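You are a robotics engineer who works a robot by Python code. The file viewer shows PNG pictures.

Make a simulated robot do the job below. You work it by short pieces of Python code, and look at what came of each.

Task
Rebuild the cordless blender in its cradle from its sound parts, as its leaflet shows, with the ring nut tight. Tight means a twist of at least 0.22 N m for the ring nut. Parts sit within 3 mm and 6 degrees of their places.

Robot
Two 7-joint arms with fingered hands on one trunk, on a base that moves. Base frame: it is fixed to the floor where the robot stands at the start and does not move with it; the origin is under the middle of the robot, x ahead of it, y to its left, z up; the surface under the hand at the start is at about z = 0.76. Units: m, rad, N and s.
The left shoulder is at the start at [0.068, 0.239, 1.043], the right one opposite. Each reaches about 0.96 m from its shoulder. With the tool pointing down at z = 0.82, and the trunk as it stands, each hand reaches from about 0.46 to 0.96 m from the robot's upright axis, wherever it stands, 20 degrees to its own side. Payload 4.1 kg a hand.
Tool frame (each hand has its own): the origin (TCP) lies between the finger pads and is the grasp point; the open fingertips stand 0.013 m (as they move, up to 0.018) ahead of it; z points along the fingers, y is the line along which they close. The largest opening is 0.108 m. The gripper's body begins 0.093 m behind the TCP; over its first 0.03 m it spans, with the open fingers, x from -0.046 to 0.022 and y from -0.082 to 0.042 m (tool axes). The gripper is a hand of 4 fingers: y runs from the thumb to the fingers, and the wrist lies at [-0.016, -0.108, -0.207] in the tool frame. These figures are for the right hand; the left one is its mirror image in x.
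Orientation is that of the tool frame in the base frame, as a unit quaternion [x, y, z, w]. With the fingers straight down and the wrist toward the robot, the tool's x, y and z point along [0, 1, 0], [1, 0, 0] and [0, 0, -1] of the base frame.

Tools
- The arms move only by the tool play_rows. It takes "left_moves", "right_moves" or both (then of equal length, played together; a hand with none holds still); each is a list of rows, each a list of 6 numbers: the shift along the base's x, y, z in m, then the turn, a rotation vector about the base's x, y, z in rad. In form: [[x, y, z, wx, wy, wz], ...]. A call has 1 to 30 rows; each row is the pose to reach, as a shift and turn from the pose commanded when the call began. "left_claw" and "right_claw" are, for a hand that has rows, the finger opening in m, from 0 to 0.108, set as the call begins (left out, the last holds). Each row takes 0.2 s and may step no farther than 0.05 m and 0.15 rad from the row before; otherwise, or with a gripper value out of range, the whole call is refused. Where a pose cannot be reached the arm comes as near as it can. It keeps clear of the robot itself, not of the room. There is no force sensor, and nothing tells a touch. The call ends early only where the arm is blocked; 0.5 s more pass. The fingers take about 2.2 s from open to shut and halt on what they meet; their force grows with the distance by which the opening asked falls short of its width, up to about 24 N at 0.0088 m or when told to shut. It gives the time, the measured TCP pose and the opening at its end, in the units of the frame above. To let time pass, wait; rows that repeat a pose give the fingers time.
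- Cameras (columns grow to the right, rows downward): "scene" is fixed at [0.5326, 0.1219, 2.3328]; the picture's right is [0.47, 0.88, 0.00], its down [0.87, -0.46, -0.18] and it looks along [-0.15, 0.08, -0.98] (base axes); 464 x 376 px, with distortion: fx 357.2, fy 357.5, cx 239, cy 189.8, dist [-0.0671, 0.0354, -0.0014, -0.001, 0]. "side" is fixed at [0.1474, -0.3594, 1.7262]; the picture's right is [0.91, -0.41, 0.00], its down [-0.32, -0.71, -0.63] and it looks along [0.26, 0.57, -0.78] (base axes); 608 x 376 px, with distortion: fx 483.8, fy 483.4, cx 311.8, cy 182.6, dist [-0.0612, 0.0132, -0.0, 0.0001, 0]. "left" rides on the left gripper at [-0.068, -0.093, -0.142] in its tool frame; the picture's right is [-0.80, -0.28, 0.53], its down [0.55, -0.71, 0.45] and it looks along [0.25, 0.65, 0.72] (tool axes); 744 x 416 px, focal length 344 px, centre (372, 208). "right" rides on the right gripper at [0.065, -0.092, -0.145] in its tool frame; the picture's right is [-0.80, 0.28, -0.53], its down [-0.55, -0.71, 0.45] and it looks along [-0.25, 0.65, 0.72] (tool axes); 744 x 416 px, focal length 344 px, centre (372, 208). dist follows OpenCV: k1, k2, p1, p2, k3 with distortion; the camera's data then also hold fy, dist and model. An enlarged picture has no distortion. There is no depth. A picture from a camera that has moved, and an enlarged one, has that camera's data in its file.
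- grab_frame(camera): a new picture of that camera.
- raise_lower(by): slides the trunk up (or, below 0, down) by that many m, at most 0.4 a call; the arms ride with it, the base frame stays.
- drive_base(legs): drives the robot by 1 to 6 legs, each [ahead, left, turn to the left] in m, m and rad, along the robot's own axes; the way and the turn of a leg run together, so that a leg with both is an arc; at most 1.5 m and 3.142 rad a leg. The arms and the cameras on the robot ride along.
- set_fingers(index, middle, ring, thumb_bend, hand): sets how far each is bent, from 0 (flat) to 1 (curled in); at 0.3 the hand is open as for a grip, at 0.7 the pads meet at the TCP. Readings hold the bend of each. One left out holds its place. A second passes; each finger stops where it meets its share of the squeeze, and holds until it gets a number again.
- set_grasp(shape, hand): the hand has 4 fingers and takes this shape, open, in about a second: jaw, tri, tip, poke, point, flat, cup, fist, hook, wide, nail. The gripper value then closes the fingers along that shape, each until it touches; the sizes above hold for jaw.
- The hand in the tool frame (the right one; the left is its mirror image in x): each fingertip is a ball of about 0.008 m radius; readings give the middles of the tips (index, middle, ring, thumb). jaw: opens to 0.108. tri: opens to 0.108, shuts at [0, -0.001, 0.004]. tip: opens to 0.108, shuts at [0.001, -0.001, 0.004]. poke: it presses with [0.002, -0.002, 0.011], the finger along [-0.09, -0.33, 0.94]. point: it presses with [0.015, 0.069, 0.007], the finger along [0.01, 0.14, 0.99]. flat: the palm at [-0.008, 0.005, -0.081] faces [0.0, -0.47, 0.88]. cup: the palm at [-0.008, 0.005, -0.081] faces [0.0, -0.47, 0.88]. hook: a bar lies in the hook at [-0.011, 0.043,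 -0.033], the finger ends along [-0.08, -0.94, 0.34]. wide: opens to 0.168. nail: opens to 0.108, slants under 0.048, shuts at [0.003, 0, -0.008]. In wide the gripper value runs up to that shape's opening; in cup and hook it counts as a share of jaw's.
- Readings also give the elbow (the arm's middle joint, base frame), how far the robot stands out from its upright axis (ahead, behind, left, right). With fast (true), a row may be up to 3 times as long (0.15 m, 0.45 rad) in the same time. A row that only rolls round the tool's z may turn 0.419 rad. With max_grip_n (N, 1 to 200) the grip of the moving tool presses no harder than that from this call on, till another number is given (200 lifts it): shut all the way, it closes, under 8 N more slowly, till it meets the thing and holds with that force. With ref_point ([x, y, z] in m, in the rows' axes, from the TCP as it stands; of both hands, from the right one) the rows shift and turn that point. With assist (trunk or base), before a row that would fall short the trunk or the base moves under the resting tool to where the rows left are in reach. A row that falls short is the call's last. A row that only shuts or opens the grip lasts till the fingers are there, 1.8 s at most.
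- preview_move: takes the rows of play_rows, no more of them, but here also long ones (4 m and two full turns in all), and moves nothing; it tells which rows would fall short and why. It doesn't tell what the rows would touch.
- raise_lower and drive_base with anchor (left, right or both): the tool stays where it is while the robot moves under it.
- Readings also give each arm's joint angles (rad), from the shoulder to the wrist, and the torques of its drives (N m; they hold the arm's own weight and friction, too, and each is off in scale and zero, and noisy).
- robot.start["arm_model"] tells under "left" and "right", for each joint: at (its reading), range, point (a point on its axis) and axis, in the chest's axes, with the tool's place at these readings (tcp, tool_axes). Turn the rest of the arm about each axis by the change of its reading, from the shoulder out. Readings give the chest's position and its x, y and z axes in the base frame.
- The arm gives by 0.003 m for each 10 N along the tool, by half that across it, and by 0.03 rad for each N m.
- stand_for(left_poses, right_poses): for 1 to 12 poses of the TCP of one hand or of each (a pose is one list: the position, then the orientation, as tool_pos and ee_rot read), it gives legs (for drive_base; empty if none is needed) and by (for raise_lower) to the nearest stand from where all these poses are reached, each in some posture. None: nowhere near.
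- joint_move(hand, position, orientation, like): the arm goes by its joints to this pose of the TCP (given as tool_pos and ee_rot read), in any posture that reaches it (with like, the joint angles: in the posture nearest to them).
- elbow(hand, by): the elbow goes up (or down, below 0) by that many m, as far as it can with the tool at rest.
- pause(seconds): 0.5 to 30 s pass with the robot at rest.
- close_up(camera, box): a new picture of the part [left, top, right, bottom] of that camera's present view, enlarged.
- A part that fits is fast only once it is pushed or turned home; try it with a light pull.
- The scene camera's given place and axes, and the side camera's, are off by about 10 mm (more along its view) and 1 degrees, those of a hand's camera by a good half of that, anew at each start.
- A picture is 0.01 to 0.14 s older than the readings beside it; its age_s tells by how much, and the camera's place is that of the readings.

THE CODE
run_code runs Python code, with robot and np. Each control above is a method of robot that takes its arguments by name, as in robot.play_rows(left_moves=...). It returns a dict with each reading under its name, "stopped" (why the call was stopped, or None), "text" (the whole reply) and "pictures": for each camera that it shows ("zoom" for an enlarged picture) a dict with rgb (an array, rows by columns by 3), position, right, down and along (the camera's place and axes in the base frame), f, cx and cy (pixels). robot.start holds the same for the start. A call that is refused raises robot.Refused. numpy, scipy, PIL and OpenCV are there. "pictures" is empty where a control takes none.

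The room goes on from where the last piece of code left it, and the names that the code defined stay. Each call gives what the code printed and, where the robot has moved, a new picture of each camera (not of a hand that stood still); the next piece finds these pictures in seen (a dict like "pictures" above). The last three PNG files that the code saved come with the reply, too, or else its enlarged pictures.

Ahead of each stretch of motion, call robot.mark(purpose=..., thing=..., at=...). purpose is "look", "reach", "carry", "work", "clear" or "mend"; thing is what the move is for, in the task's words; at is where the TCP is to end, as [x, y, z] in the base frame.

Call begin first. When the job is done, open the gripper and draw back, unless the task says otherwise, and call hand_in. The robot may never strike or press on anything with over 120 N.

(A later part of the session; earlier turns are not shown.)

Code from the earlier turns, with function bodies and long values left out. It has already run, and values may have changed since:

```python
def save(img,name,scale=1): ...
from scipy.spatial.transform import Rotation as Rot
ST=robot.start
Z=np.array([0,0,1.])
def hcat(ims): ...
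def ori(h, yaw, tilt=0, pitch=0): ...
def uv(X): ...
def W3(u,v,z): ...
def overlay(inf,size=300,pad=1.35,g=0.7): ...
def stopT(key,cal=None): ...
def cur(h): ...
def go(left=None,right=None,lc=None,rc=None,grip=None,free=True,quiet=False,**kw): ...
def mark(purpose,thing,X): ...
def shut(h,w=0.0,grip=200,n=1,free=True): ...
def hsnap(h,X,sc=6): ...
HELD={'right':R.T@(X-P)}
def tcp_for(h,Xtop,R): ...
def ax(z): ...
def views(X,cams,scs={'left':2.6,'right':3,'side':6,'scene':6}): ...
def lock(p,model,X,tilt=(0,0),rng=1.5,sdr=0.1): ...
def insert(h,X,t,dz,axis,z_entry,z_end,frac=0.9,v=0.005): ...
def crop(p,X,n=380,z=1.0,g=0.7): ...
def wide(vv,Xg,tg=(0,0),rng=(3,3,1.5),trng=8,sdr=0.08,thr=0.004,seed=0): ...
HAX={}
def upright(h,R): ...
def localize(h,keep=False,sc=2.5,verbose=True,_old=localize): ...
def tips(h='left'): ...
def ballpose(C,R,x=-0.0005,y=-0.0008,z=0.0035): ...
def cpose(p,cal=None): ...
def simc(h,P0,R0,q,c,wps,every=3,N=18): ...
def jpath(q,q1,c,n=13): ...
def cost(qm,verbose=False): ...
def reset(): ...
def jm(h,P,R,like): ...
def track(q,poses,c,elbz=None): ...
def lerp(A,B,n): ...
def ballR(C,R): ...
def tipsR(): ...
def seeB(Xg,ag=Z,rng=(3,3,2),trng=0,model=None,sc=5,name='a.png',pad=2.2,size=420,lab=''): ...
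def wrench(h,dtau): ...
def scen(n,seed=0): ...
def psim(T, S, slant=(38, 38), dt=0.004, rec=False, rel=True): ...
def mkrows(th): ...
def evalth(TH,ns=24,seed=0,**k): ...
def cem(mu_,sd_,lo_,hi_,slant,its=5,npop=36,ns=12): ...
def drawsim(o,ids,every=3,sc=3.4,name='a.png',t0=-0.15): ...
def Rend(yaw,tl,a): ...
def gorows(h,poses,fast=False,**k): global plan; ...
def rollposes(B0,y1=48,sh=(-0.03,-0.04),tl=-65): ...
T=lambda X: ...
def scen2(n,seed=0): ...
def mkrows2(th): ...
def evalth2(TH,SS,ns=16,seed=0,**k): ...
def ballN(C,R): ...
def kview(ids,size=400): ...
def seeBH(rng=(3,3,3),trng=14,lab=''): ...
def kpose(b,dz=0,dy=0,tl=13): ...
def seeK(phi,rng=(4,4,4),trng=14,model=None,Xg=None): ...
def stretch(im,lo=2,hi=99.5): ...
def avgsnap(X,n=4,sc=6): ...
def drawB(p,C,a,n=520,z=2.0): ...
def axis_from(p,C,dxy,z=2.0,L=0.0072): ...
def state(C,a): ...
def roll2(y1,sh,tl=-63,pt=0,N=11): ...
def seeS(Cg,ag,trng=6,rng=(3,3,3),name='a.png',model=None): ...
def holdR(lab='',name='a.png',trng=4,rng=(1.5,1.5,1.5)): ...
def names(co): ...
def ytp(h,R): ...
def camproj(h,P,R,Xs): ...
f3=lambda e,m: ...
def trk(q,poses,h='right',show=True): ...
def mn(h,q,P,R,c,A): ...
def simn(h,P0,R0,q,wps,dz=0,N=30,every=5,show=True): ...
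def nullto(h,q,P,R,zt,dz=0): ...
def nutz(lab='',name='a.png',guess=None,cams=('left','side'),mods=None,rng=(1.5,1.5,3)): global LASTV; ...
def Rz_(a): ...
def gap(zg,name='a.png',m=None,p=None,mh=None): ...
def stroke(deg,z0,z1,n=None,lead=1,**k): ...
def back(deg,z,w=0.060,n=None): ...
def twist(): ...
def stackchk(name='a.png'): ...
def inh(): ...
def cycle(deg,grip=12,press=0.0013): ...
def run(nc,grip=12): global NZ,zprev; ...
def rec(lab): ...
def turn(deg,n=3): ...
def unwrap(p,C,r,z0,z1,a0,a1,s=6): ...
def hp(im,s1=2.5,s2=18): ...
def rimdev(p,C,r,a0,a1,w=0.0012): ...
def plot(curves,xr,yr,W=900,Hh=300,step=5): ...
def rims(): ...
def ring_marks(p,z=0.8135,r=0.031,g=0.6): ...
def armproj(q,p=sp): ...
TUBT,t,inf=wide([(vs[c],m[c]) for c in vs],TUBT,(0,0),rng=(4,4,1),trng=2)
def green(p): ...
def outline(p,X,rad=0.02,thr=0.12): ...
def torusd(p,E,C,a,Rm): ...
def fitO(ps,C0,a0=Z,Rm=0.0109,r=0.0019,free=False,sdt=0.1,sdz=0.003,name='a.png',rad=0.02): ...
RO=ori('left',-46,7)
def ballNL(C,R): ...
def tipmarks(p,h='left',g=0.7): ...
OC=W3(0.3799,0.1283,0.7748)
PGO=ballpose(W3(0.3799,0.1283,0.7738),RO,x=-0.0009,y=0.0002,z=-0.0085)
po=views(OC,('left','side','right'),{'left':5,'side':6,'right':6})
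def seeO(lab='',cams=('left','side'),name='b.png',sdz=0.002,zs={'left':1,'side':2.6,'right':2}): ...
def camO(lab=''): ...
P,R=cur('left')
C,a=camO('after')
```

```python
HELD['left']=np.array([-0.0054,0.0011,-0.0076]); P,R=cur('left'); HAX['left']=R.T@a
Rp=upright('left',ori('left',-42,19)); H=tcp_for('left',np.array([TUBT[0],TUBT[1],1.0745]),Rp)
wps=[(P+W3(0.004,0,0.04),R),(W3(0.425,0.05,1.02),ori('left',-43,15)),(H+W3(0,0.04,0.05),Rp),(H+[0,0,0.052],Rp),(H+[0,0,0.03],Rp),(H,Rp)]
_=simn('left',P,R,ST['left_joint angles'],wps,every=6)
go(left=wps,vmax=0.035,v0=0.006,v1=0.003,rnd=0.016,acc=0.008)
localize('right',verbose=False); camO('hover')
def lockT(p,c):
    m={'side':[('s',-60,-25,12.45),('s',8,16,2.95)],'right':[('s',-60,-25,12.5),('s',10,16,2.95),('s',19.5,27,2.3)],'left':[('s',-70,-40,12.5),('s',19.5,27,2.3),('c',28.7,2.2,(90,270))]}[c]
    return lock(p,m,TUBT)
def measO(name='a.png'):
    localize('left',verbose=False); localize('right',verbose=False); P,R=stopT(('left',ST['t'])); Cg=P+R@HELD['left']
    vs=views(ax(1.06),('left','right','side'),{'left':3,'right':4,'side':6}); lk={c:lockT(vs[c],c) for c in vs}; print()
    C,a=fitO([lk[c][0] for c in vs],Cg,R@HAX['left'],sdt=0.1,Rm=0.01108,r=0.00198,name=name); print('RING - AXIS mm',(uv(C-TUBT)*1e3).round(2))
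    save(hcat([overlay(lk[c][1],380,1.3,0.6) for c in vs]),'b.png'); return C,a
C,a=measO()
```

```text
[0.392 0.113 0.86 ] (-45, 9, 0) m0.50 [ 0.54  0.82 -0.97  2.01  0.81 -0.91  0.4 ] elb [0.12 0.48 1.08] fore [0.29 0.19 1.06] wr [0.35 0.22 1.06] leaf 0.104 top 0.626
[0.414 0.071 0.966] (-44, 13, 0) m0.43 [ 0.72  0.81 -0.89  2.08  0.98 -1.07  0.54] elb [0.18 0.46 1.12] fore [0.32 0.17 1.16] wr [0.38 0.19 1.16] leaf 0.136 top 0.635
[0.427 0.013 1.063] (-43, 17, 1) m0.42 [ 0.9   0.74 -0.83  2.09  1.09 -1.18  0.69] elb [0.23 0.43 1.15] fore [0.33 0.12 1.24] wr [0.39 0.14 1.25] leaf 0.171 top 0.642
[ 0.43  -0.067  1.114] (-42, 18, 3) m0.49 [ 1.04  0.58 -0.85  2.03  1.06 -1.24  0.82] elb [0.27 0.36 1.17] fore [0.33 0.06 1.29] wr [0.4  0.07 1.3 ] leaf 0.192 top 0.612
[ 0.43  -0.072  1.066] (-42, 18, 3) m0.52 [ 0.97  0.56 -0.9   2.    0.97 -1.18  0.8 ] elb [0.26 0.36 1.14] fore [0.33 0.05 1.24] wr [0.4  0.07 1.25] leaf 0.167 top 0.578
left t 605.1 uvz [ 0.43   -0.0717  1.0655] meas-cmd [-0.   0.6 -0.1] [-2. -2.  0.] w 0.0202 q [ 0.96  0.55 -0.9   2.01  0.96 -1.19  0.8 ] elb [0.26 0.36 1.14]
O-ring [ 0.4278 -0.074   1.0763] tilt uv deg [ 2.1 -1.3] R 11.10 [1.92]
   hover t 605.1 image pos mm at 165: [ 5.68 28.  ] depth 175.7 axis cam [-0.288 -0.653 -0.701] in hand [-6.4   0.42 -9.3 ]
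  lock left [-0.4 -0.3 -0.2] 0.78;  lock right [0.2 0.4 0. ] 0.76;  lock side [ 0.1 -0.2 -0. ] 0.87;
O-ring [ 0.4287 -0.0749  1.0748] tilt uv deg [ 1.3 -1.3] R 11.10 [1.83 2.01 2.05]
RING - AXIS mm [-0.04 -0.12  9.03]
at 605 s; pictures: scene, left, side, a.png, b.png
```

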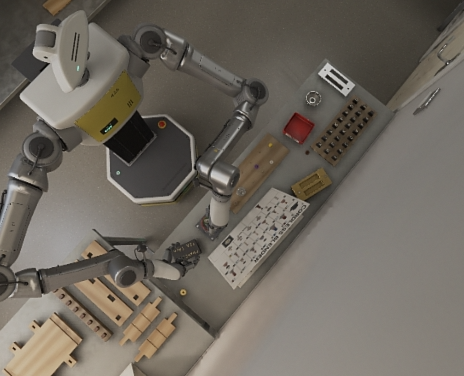

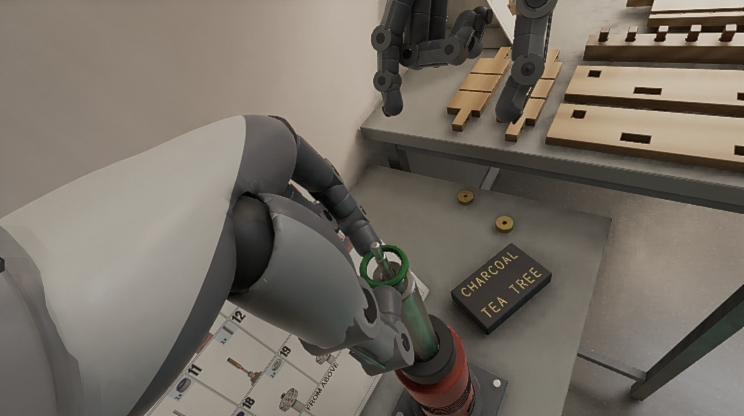

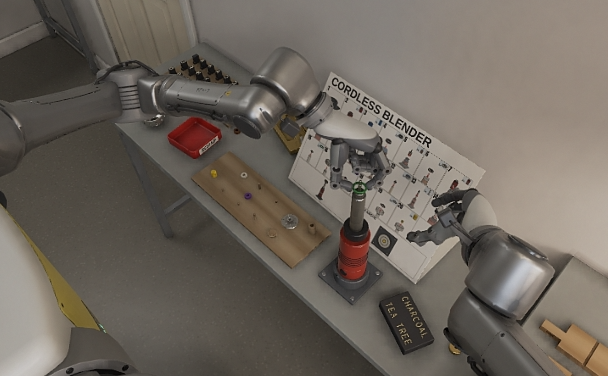

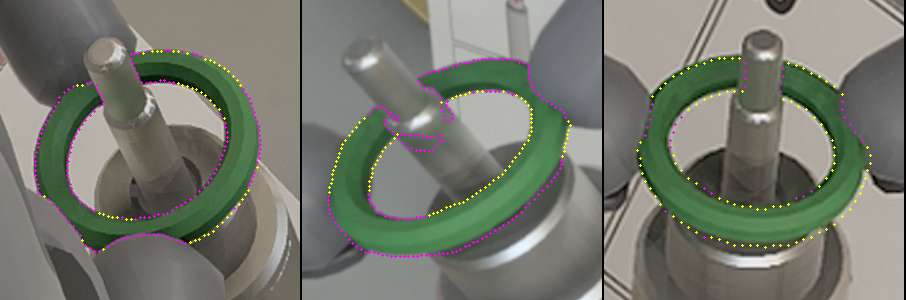

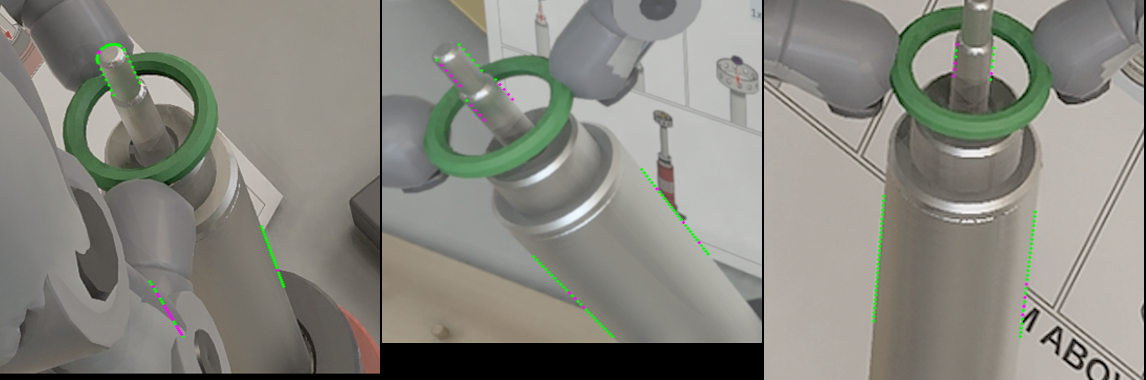

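```python
t=a[:2]/a[2]; insert('left',C,t,0,TUBT,1.070,1.0566,frac=0.7,v=0.003); tips()
localize('left',verbose=False); localize('right',verbose=False)
vs=views(ax(1.06),('left','right','side'),{'left':4,'right':5,'side':6})
C,a=fitO([vs[c] for c in vs],np.array([TUBT[0],TUBT[1],1.058]),Z,sdt=0.2,sdz=0.004,Rm=0.01108,r=0.00198,name='a.png')
save(hcat([crop(vs[c],ax(1.06),416,z,0.7) for c,z in (('left',1),('right',1),('side',2))]),'b.png')
```

```text
left t 607.0 uvz [ 0.4302 -0.0717  1.0472] meas-cmd [-0.2  0.5  2.6] [-2. -3. -1.] w 0.0204 q [ 0.92  0.55 -0.91  2.01  0.92 -1.16  0.78] elb [0.25 0.37 1.12]
   tips [-0.0029, 0.017, -0.0085] [-0.0007, -0.0163, -0.0097] dist 0.0333 bend [0.71, 0.97, 0.99, 0.31] tq [17.51  6.64  6.42  2.62 -0.58  0.2  -0.1 ]
O-ring [ 0.4269 -0.0763  1.0631] tilt uv deg [-23.6 -13.7] R 11.06 [2.02 2.1  2.09]
at 607 s; pictures: scene, left, side, a.png, b.png
```

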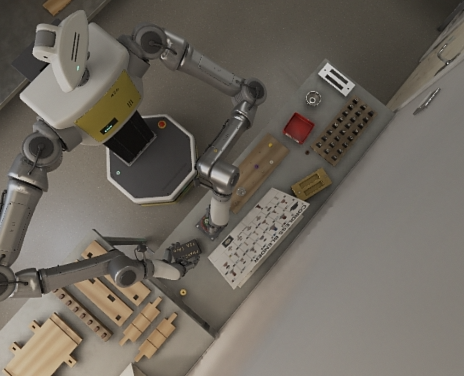

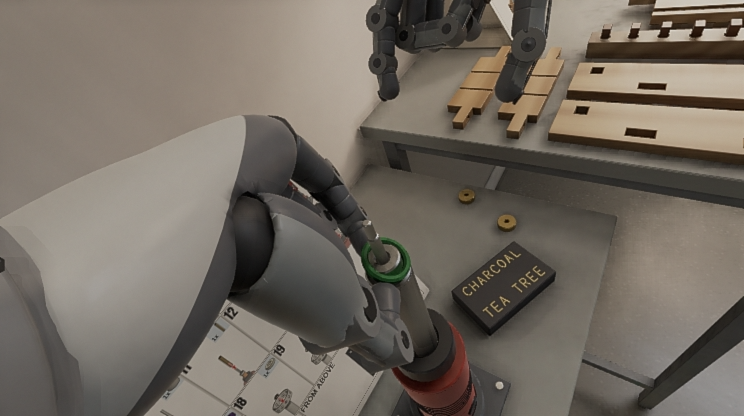

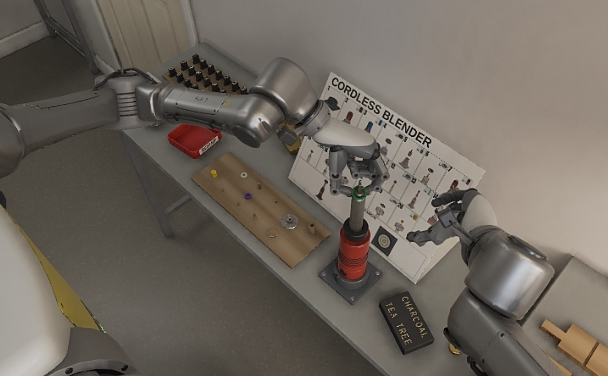

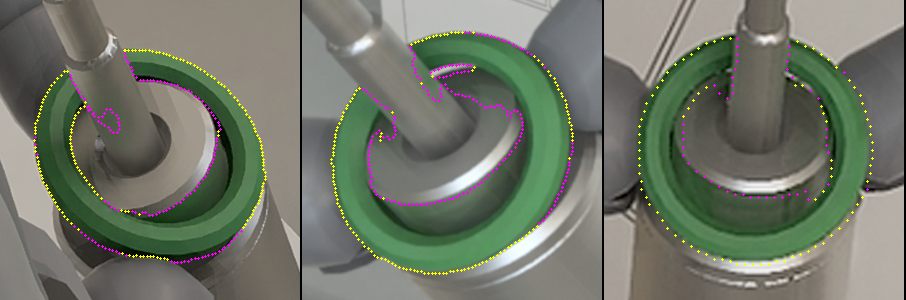

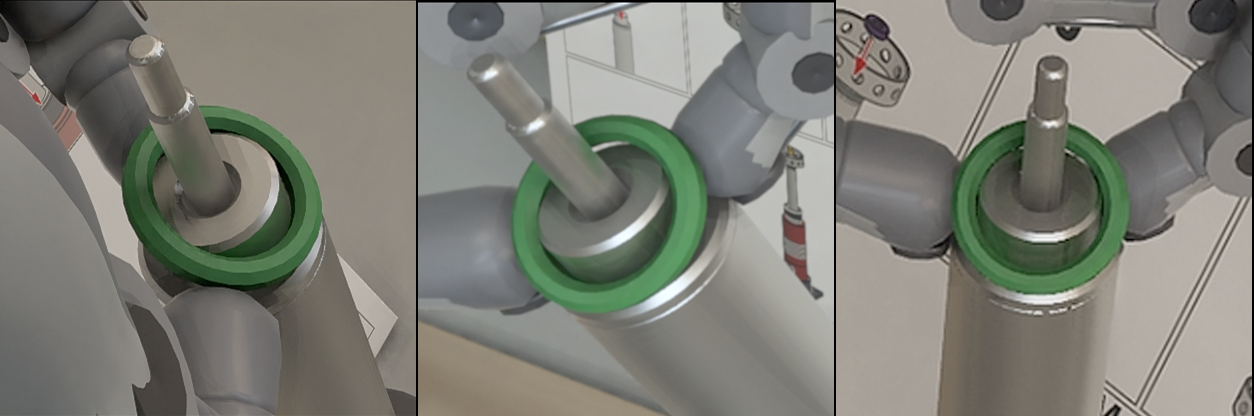

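```python
mark('mend','O-ring',ax(1.055))
P,R=cur('left')
gorows('left',[(P+[0,0,0.0012],R),(P+[0,0,0.002],R),(P+[0,0,0.002],R)],lc=0.033,free=False); tips()
def ringnow(Cg,ag,lab=''):
    localize('left',verbose=False); localize('right',verbose=False)
    vs=views(ax(1.06),('left','right','side'),{'left':4,'right':5,'side':6})
    C,a=fitO([vs[c] for c in vs],Cg,ag,sdt=0.2,sdz=0.004,Rm=0.01108,r=0.00198,name=None)
    P,R=stopT(('left',ST['t'])); f=np.array(ST['left_fingertips']); B=P+R@((f[0]+f[3])/2)
    print(lab,'ring-axis',(uv(C-TUBT)*1e3).round(1),'balls-ring uvz',(uv(B-C)*1e3).round(1),'axis in tool',(R.T@a).round(3),'tube',end=' '); lockT(vs['right'],'right'); lockT(vs['side'],'side'); print()
    save(hcat([crop(tipmarks(vs[c]),ax(1.06),416,z,0.7) for c,z in (('left',1),('right',1),('side',2))]),'b.png'); return C,a,B
C,a,B=ringnow(C,a)
```

```text
left t 607.9 uvz [ 0.4302 -0.0717  1.0492] meas-cmd [-0.2  0.4  0.5] [-0.  0. -0.] w 0.0315 q [ 0.92  0.55 -0.91  2.01  0.92 -1.16  0.78] elb [0.25 0.36 1.13]
   tips [-0.001, 0.0239, -0.0076] [-0.0001, -0.0253, -0.0087] dist 0.0492 bend [0.65, 0.93, 0.95, 0.27] tq [19.81  6.36  8.79  3.76 -1.27  0.9   0.01]
O-ring [ 0.4275 -0.0758  1.0627] tilt uv deg [-21.1 -14.3] R 11.07 [2.1  2.05 2.05]
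 ring-axis [-1.2 -1.  -3.1] balls-ring uvz [ 2.9  6.6 -5.3] axis in tool [-0.696 -0.043 -0.717] tube   lock right [-0.3 -0.2  0. ] 0.57;  lock side [ 0.  -0.1  0. ] 0.94;
at 608 s; pictures: scene, left, side, b.png
```

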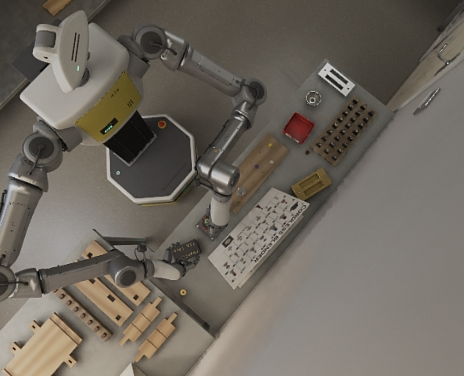

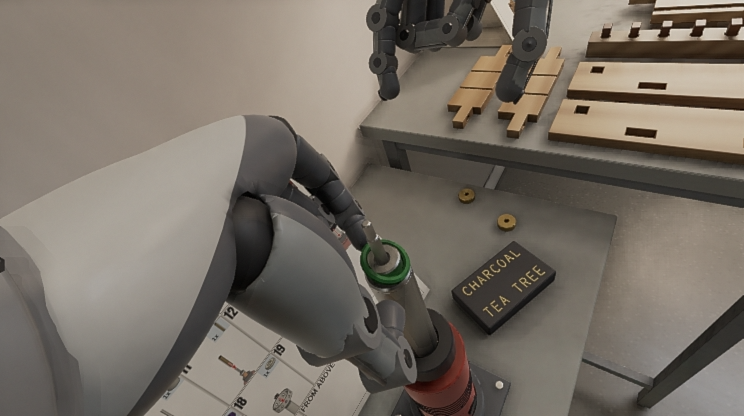

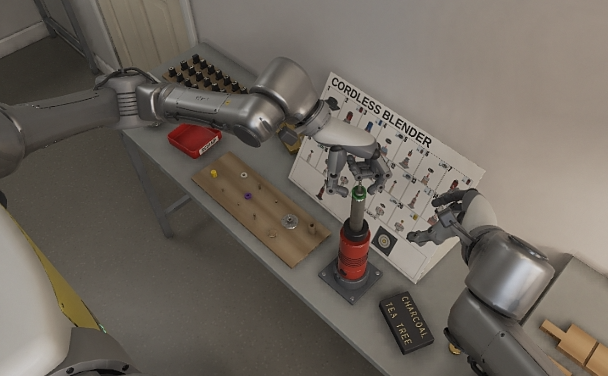

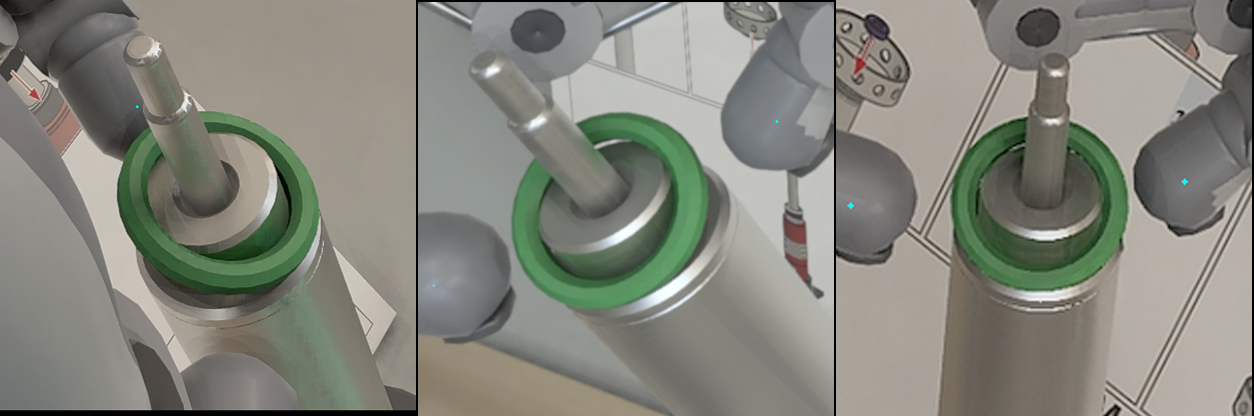

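```python
P,R=cur('left'); d=C-B+[0,0,-0.0003]
gorows('left',[(P+d*s,R) for s in (0.4,0.8,1.0)])
C,a,B=ringnow(C,a,'open')
d=C-B+[0,0,-0.0003]; print(uv(d)*1e3)
if np.linalg.norm(d)>0.0012:
    P,R=cur('left'); gorows('left',[(P+d*0.9,R)]*2,lc=0.0,grip=3)
shut('left',0.0,3,n=2,free=False); tips()
C,a,B=ringnow(C,a,'gripped')
```

```text
left t 608.8 uvz [ 0.4272 -0.0786  1.055 ] meas-cmd [-0.2 -0.5  1.7] [-1.  1. -0.] w 0.0318 q [ 0.94  0.53 -0.91  2.01  0.91 -1.17  0.8 ] elb [0.25 0.36 1.13]
O-ring [ 0.4275 -0.0759  1.0628] tilt uv deg [-20.9 -14.2] R 11.05 [1.8  2.07 2.06]
open ring-axis [-1.2 -1.1 -3. ] balls-ring uvz [ 0.8 -0.4 -0.2] axis in tool [-0.693 -0.041 -0.72 ] tube   lock right [-0.3 -0.3  0. ] 0.62;  lock side [ 0.  -0.1 -0. ] 0.94;
[-0.8229  0.4139 -0.0848]
left t 610.3 uvz [ 0.4272 -0.0786  1.055 ] meas-cmd [ 0.1 -0.3  0.9] [-1.  0. -0.] w 0.0213 q [ 0.94  0.53 -0.91  2.01  0.91 -1.17  0.8 ] elb [0.25 0.36 1.13]
   tips [-0.0015, 0.0186, -0.0079] [0.0, -0.0192, -0.0094] dist 0.0378 bend [0.71, 0.97, 0.98, 0.29] tq [20.36  6.1   9.19  3.3  -1.07  1.06 -0.03]
O-ring [ 0.4285 -0.0771  1.0647] tilt uv deg [-22.8  -8.2] R 11.11 [1.79 2.14 2.08]
gripped ring-axis [-0.2 -2.3 -1.1] balls-ring uvz [ 0.1  0.3 -1.4] axis in tool [-0.646 -0.135 -0.751] tube   lock right [ 0.8 -0.3  0. ] 0.72;  lock side [ 0.6 -0.9  0. ] 0.96;
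at 610 s; pictures: scene, left, side, b.png
```

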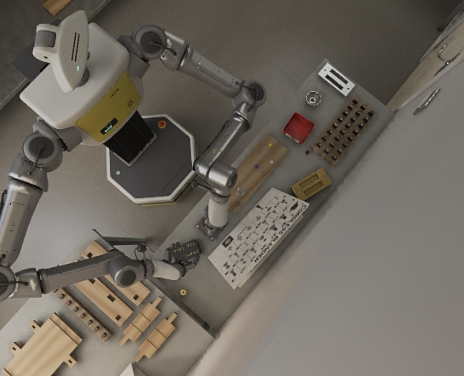

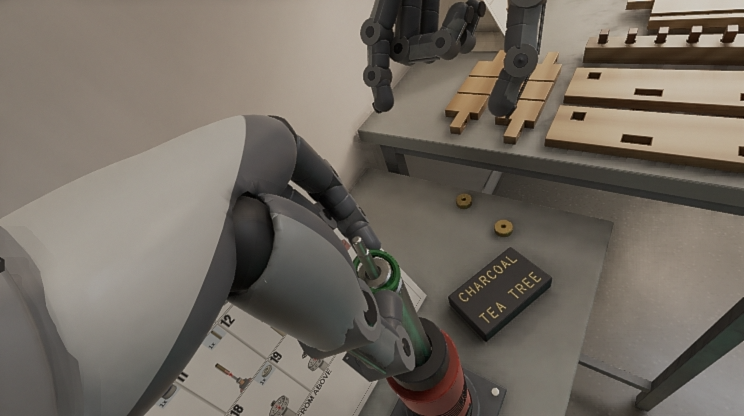

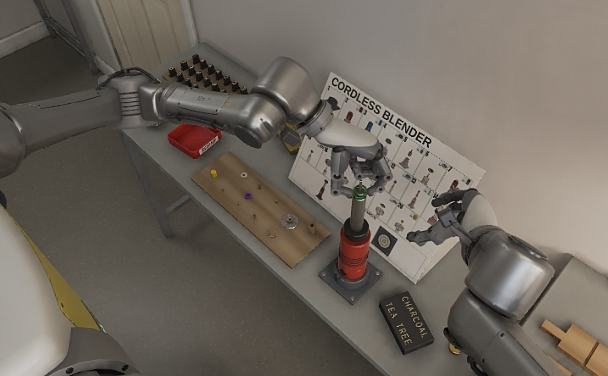

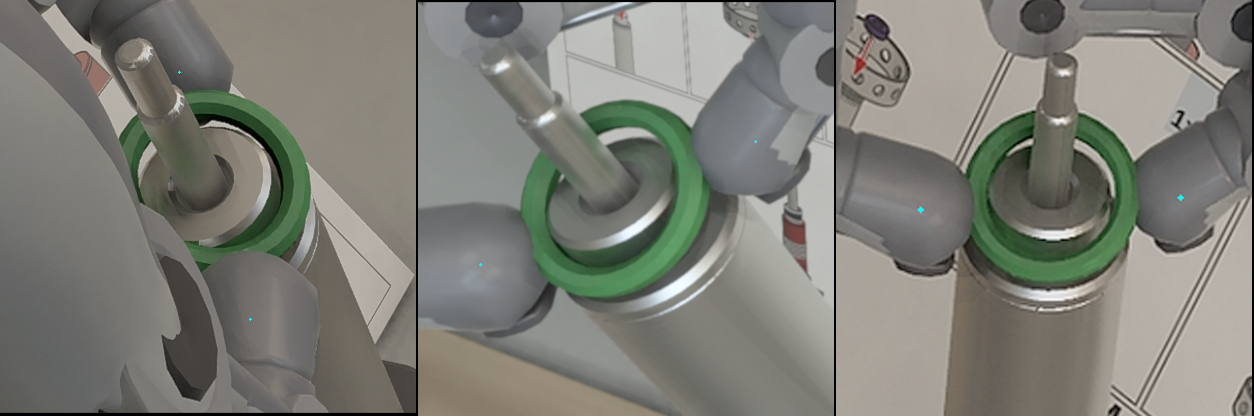

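```python
def moveheld(C,a,Cn,an,n=4,h='left',**k):
    P,R=cur(h); w=np.cross(a,an); w=w/max(np.linalg.norm(w),1e-9)*np.arccos(np.clip(a@an,-1,1)); poses=[]
    for s in np.linspace(0,1,n+1)[1:]:
        s=0.5*s+0.5*s*s*(3-2*s); Q=Rot.from_rotvec(w*s).as_matrix(); poses.append((C+(Cn-C)*s+Q@(P-C),Q@R))
    return gorows(h,poses,**k)
fdir=-(a*[1,1,0]); fdir/=np.linalg.norm(fdir); print(uv(fdir))
an=Z*np.cos(np.radians(8))-fdir*np.sin(np.radians(8))
Cn=np.array([TUBT[0],TUBT[1],1.0672])
moveheld(C,a,Cn,an,n=6,free=False); tips()
C,a,B=ringnow(Cn,an,'hooked')
```

```text
[ 0.941   0.3384 -0.    ]
left t 612.0 uvz [ 0.4248 -0.0772  1.0585] meas-cmd [0.3 0.8 0.5] [6. 1. 3.] w 0.017 q [ 0.95  0.54 -0.83  1.89  1.24 -1.15  0.77] elb [0.25 0.36 1.13]
   tips [-0.0021, 0.0163, -0.008] [-0.0017, -0.0162, -0.0097] dist 0.0325 bend [0.71, 0.95, 0.97, 0.3] tq [20.01  6.61  8.21  3.06 -0.63  0.76 -0.12]
O-ring [ 0.4294 -0.0786  1.0733] tilt uv deg [-21.6  25.3] R 11.09 [1.71 2.06 1.69]
hooked ring-axis [ 0.7 -3.8  7.5] balls-ring uvz [-0.1  3.7 -2.2] axis in tool [-0.357 -0.632 -0.688] tube   lock right [-0.4 -0.6  0. ] 0.41;  lock side [-0.6  0.6 -0. ] 0.74;
at 618 s; pictures: scene, left, side, b.png
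```

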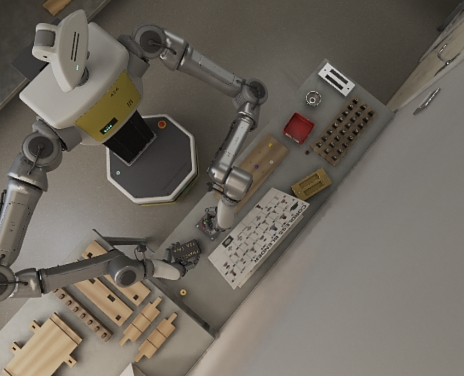

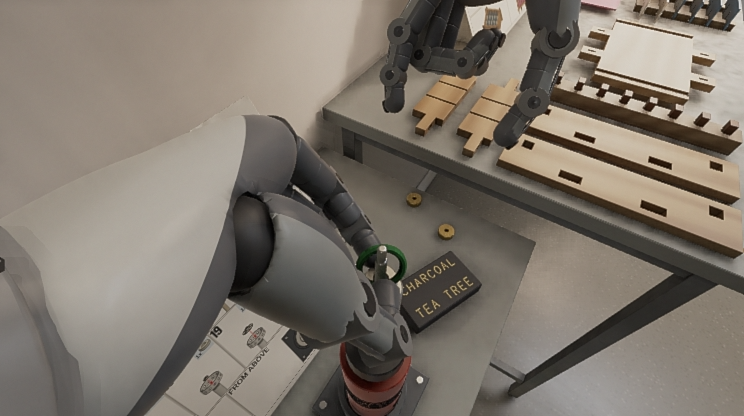

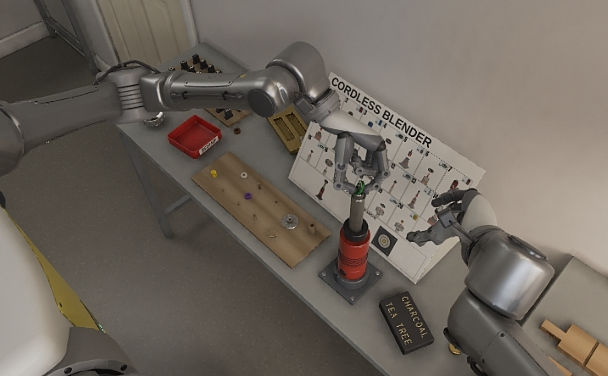

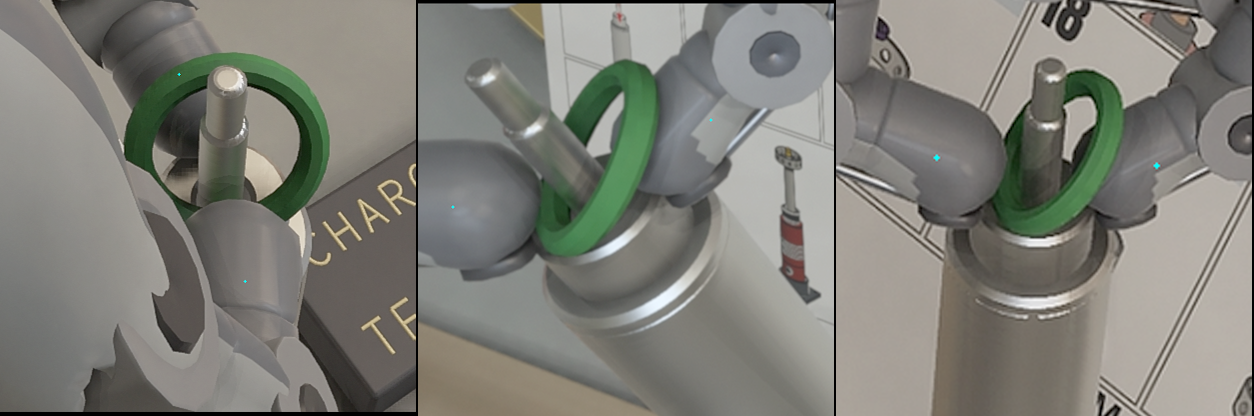

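```python
P,R=cur('left')
gorows('left',[(P,R)]*3,lc=0.036,free=False); tips()
C,a,B=ringnow(np.array([TUBT[0],TUBT[1],1.062]),Z,'settled')
C,a,B=ringnow(C,a,'settled')
```

```text
left t 623.1 uvz [ 0.4248 -0.0772  1.0585] meas-cmd [-0.3 -0.3 -0. ] [7. 0. 2.] w 0.0356 q [ 0.95  0.54 -0.83  1.89  1.24 -1.15  0.77] elb [0.25 0.36 1.13]
   tips [-0.0008, 0.0257, -0.0065] [0.0012, -0.0269, -0.0099] dist 0.0526 bend [0.64, 0.93, 0.95, 0.28] tq [20.97  6.03  8.91  3.32 -0.89  0.95 -0.05]
O-ring [ 0.4291 -0.0772  1.0631] tilt uv deg [ 18.5 -12.7] R 11.10 [1.63 1.98 1.93]
settled ring-axis [ 0.4 -2.4 -2.8] balls-ring uvz [-1.3  4.2  2.1] axis in tool [-0.476  0.32  -0.819] tube   lock right [-0.1  1.7  0. ] 0.57;  lock side [-0.4  0.5 -0. ] 0.89;
O-ring [ 0.4291 -0.0772  1.0633] tilt uv deg [ 18.6 -13.2] R 11.10 [1.62 1.97 1.89]
settled ring-axis [ 0.4 -2.5 -2.5] balls-ring uvz [-1.2  4.2  1.8] axis in tool [-0.479  0.328 -0.814] tube   lock right [-0.1  1.7  0. ] 0.59;  lock side [-0.4  0.5 -0. ] 0.9;
at 623 s; pictures: scene, left, side, b.png
```

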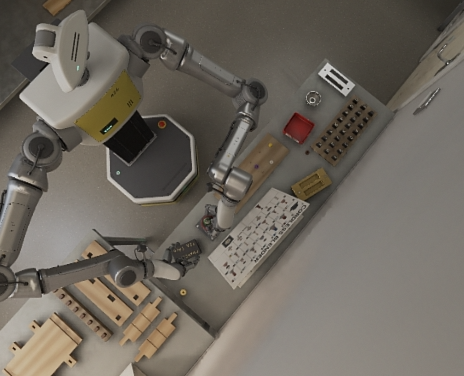

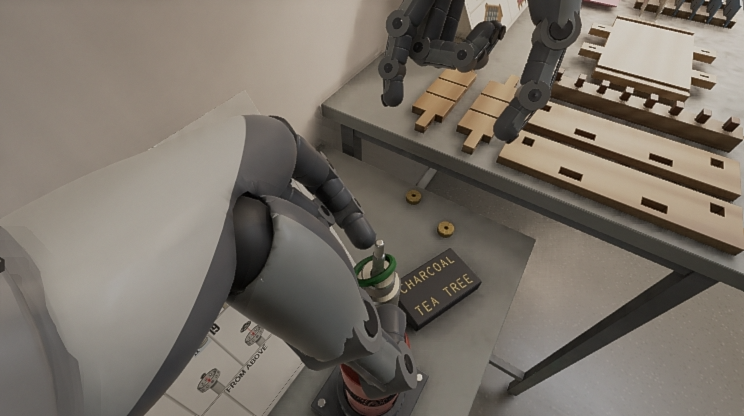

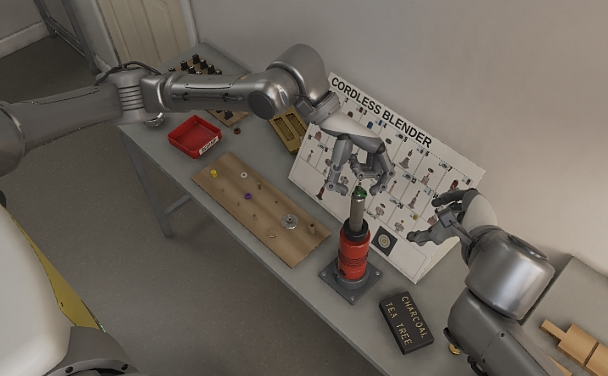

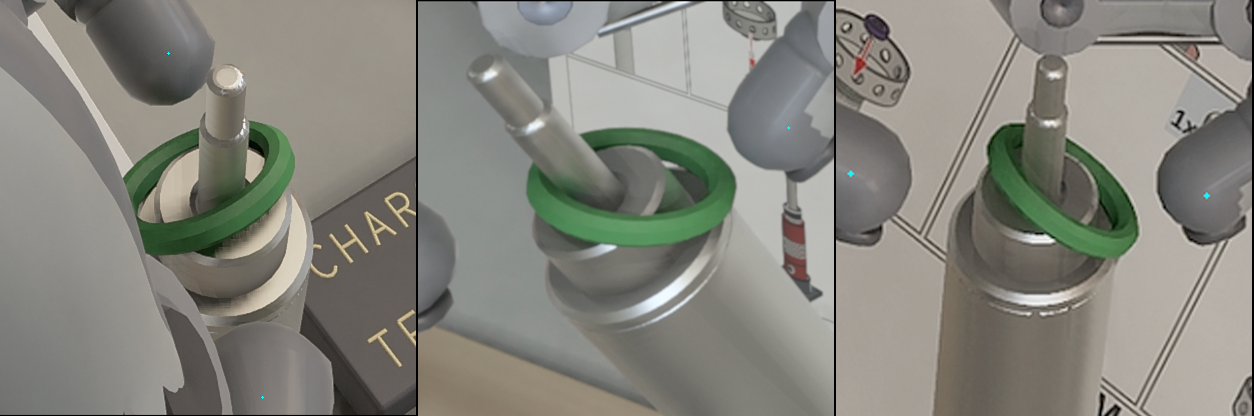

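```python
mTT={'side':[('s',-45,-16,12.45),('s',8,16,2.95),('c',-13.6,12.45,(-70,70))],'right':[('s',-45,-16,12.5),('s',8,16,2.95),('s',19.5,27,2.3),('c',-13.6,12.5,(-70,70))],'left':[('s',8,16,2.95),('s',19.5,27,2.3),('c',28.7,2.2,(90,270)),('c',-10,11.6,(-60,80))]}
def ring2(Cg,ag,lab='',cams=('left','right','side')):
    localize('left',verbose=False); localize('right',verbose=False)
    vs=views(ax(1.06),cams,{'left':4,'right':5,'side':6})
    T,t,inf=wide([(vs[c],mTT[c]) for c in cams],TUBT,(0,0),rng=(3,3,0.6),trng=1); print('tube',(uv(T-TUBT)*1e3).round(1),[round(float(i['frac']),2) for i in inf])
    C,a=Cg,ag
    for it in range(2): C,a=fitO([vs[c] for c in cams],C,a,sdt=0.3,sdz=0.004,Rm=0.01108,r=0.00198,name='a.png' if it else None)
    P,R=stopT(('left',ST['t'])); f=np.array(ST['left_fingertips']); I=P+R@f[0]; Th=P+R@f[3]
    print(lab,'ring-tube',(uv(C-T)*1e3).round(1),'tilt %.1f toward %.0f'%(np.degrees(np.arccos(a[2])),np.degrees(np.arctan2(uv(a)[1],uv(a)[0]))),'index',(uv(I-T)*1e3).round(1),'thumb',(uv(Th-T)*1e3).round(1),ytp('left',R))
    save(hcat([crop(tipmarks(vs[c]),ax(1.06),416,{'left':1,'right':1,'side':2}[c],0.7) for c in cams]),'b.png'); return C,a,T,I,Th
C,a,T,I,Th=ring2(C,a)
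```

```text
tube [-1.3  0.  -0.5] [0.78, 0.72, 0.73]
O-ring [ 0.4291 -0.0773  1.0632] tilt uv deg [ 18.6 -13.6] R 11.10 [1.6  1.98 1.9 ]
O-ring [ 0.4291 -0.0773  1.0632] tilt uv deg [ 18.6 -13.6] R 11.10 [1.61 1.98 1.9 ]
 ring-tube [ 1.7 -2.6 -2.1] tilt 23.7 toward -36 index [ 18.8 -17.1  -2.9] thumb [-17.8  20.5   2.6] (-42, 33, -4)
at 623 s; pictures: a.png, b.png
```

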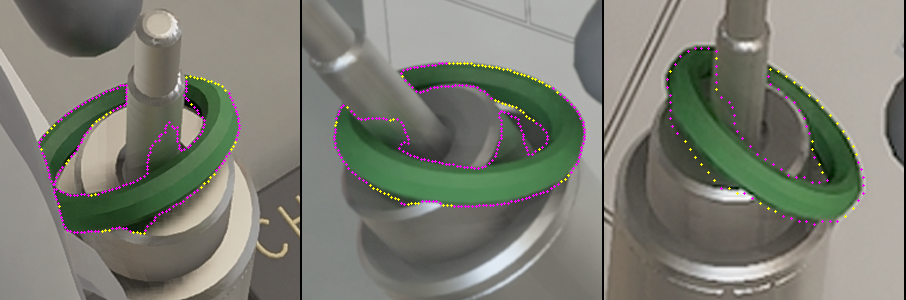

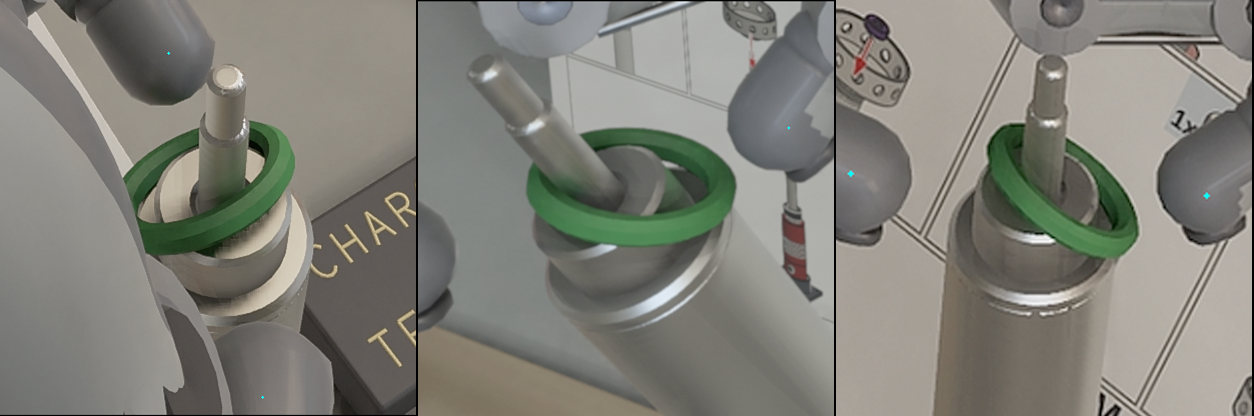

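```python
def dirb(b): return W3(np.cos(np.radians(b)),np.sin(np.radians(b)),0)
def tippath(I,T,seq,**k):
    P,R=cur('left'); poses=[(P+(np.array([T[0],T[1],0])+dirb(b)*r*1e-3+[0,0,z]-I),R) for b,r,z in seq]
    return gorows('left',poses,free=False,**k)
tippath(I,T,[(-43,25.6,1.0598),(-44,25.4,1.0568),(-45,24.4,1.0548),(-46,22.8,1.0545),(-46,21.4,1.0547),(-46,20.4,1.055)])
C,a,T,I,Th=ring2(C-dirb(-46)*0.0015,a,'pushed')
```

```text
left t 624.7 uvz [ 0.4201 -0.0748  1.0511] meas-cmd [-0.4 -1.  -2.2] [ 6. -1.  1.] w 0.0356 q [ 0.93  0.54 -0.84  1.91  1.22 -1.14  0.77] elb [0.25 0.36 1.12]
tube [-1.1 -0.3 -0.6] [0.55, 0.81, 0.86]
O-ring [ 0.4278 -0.0766  1.0622] tilt uv deg [15.8 -9.6] R 11.12 [1.51 2.01 2.08]
O-ring [ 0.4278 -0.0765  1.0622] tilt uv deg [15.7 -9.4] R 11.12 [1.52 2.02 2.09]
pushed ring-tube [ 0.2 -1.5 -3. ] tilt 18.6 toward -31 index [ 13.4 -14.9 -11.6] thumb [-23.2  22.6  -6. ] (-42, 33, -4)
at 625 s; pictures: scene, left, side, a.png, b.png
```

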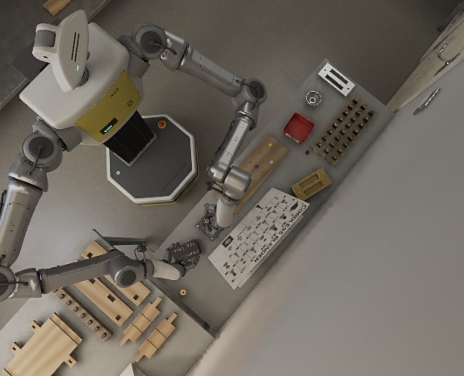

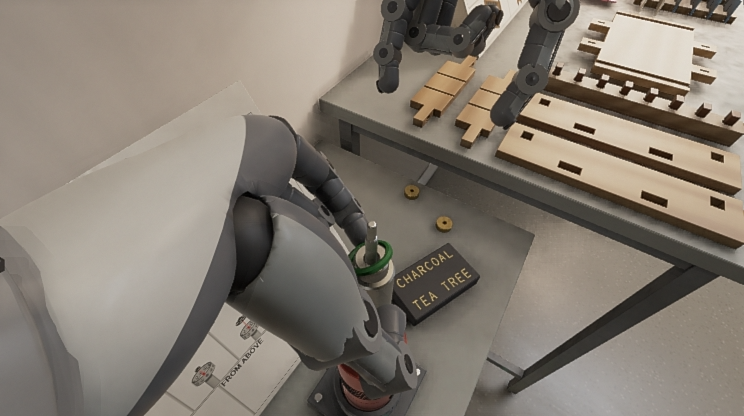

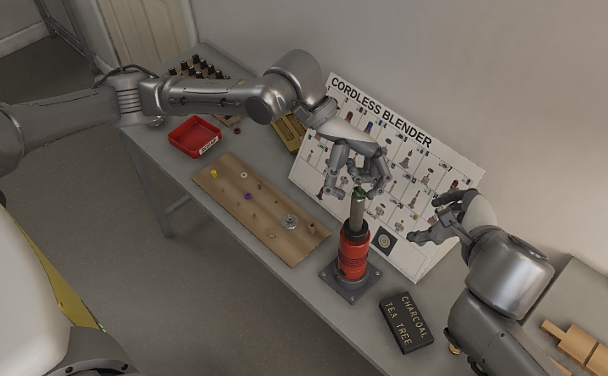

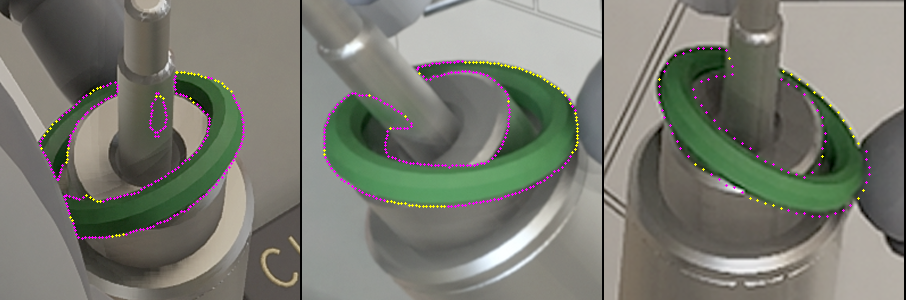

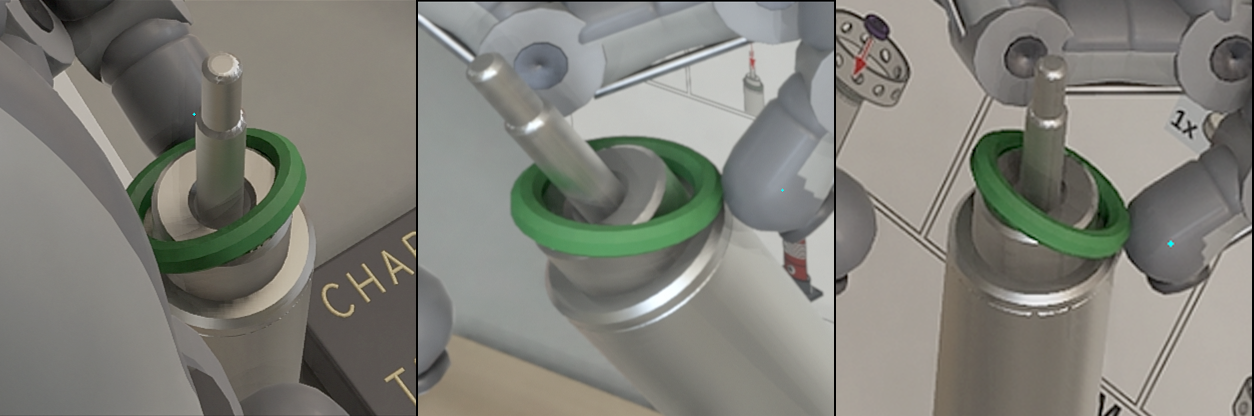

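```python
tippath(I,T,[(-47,19.6,1.0548),(-46,19.3,1.0562),(-45,19.2,1.0576),(-45,19.2,1.0586)])
C,a,T,I,Th=ring2(np.array([T[0],T[1],1.061]),(a+Z)/np.linalg.norm(a+Z),'lifted')
```

```text
left t 625.8 uvz [ 0.4202 -0.0734  1.056 ] meas-cmd [ 0.1  0.3 -0.9] [7. 1. 4.] w 0.0356 q [ 0.93  0.55 -0.83  1.91  1.23 -1.15  0.78] elb [0.25 0.36 1.13]
tube [-1.1 -0.1 -0.6] [0.84, 0.87, 0.87]
O-ring [ 0.4275 -0.0749  1.0624] tilt uv deg [14.1  8.3] R 11.08 [2.03 2.12 2.13]
O-ring [ 0.4275 -0.0749  1.0624] tilt uv deg [14.1  8.3] R 11.08 [2.02 2.12 2.13]
lifted ring-tube [-0.2 -0.1 -2.8] tilt 16.6 toward 30 index [ 13.9 -13.8  -6.1] thumb [-22.8  23.7  -0.4] (-42, 33, -4)
at 626 s; pictures: scene, left, side, a.png, b.png
```

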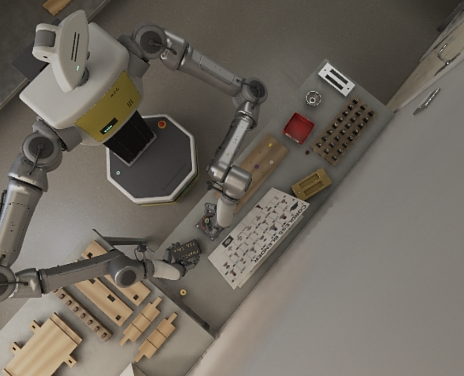

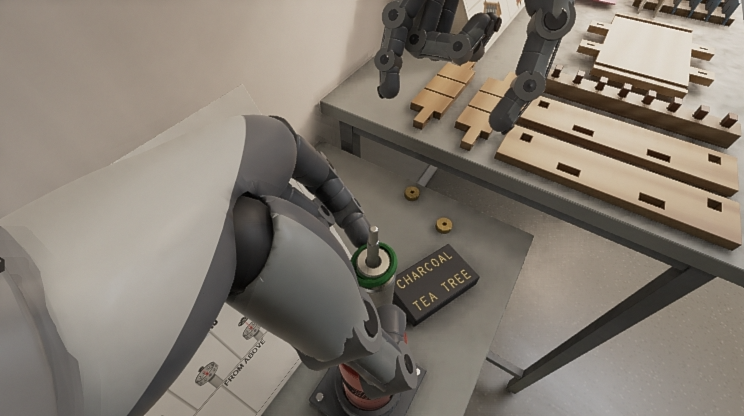

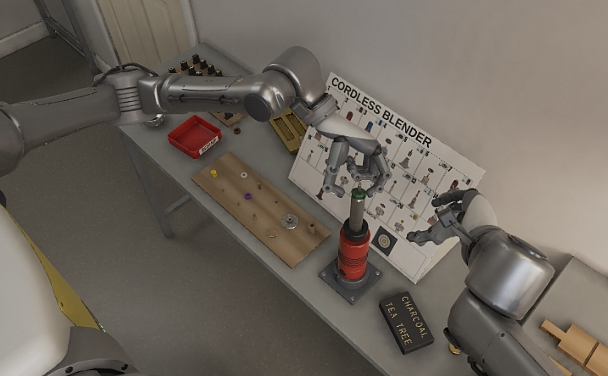

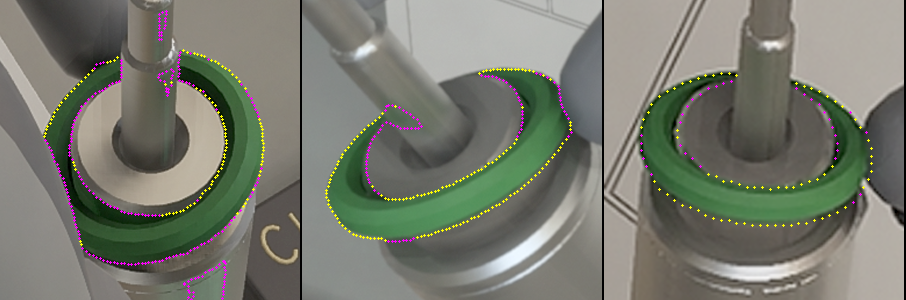

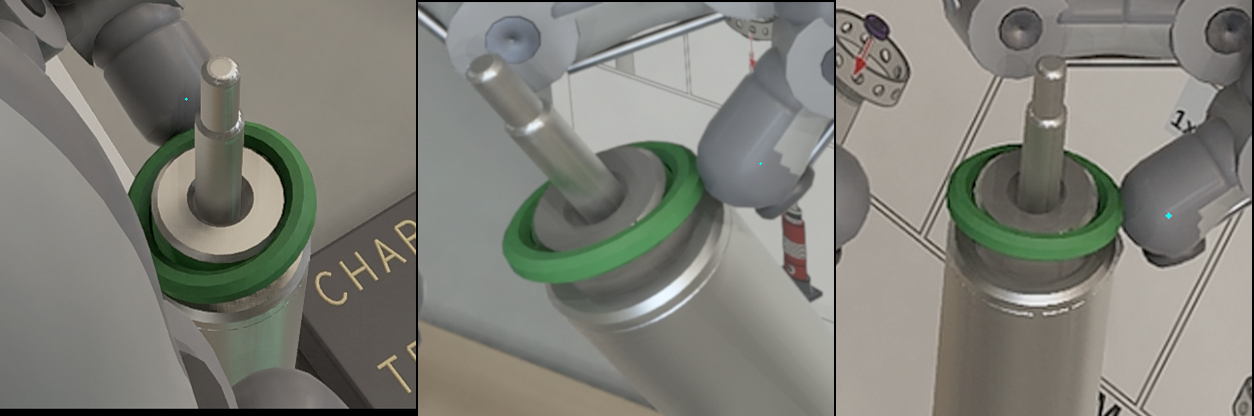

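```python
tippath(I,T,[(-45,21.0,1.0592),(-45,23.5,1.0605),(-45,25.5,1.0625)])
C,a,T,I,Th=ring2(np.array([T[0],T[1],1.0595]),(a+Z)/np.linalg.norm(a+Z),'free')
```

```text
left t 626.7 uvz [ 0.4244 -0.0776  1.0594] meas-cmd [ 1.3  0.5 -1.5] [ 6. -0.  2.] w 0.0356 q [ 0.95  0.54 -0.83  1.89  1.24 -1.15  0.77] elb [0.25 0.36 1.13]
tube [-1.  -0.2  0.4] [0.52, 0.91, 0.86]
O-ring [ 0.4275 -0.0749  1.0618] tilt uv deg [11.9 10.1] R 11.06 [1.85 2.13 2.14]
O-ring [ 0.4275 -0.0749  1.0618] tilt uv deg [11.9 10.1] R 11.06 [1.85 2.13 2.14]
free ring-tube [-0.1  0.1 -4.4] tilt 15.8 toward 40 index [ 18.5 -17.4  -4.2] thumb [-18.1  20.2   1.4] (-42, 33, -4)
at 627 s; pictures: scene, left, side, a.png, b.png
```

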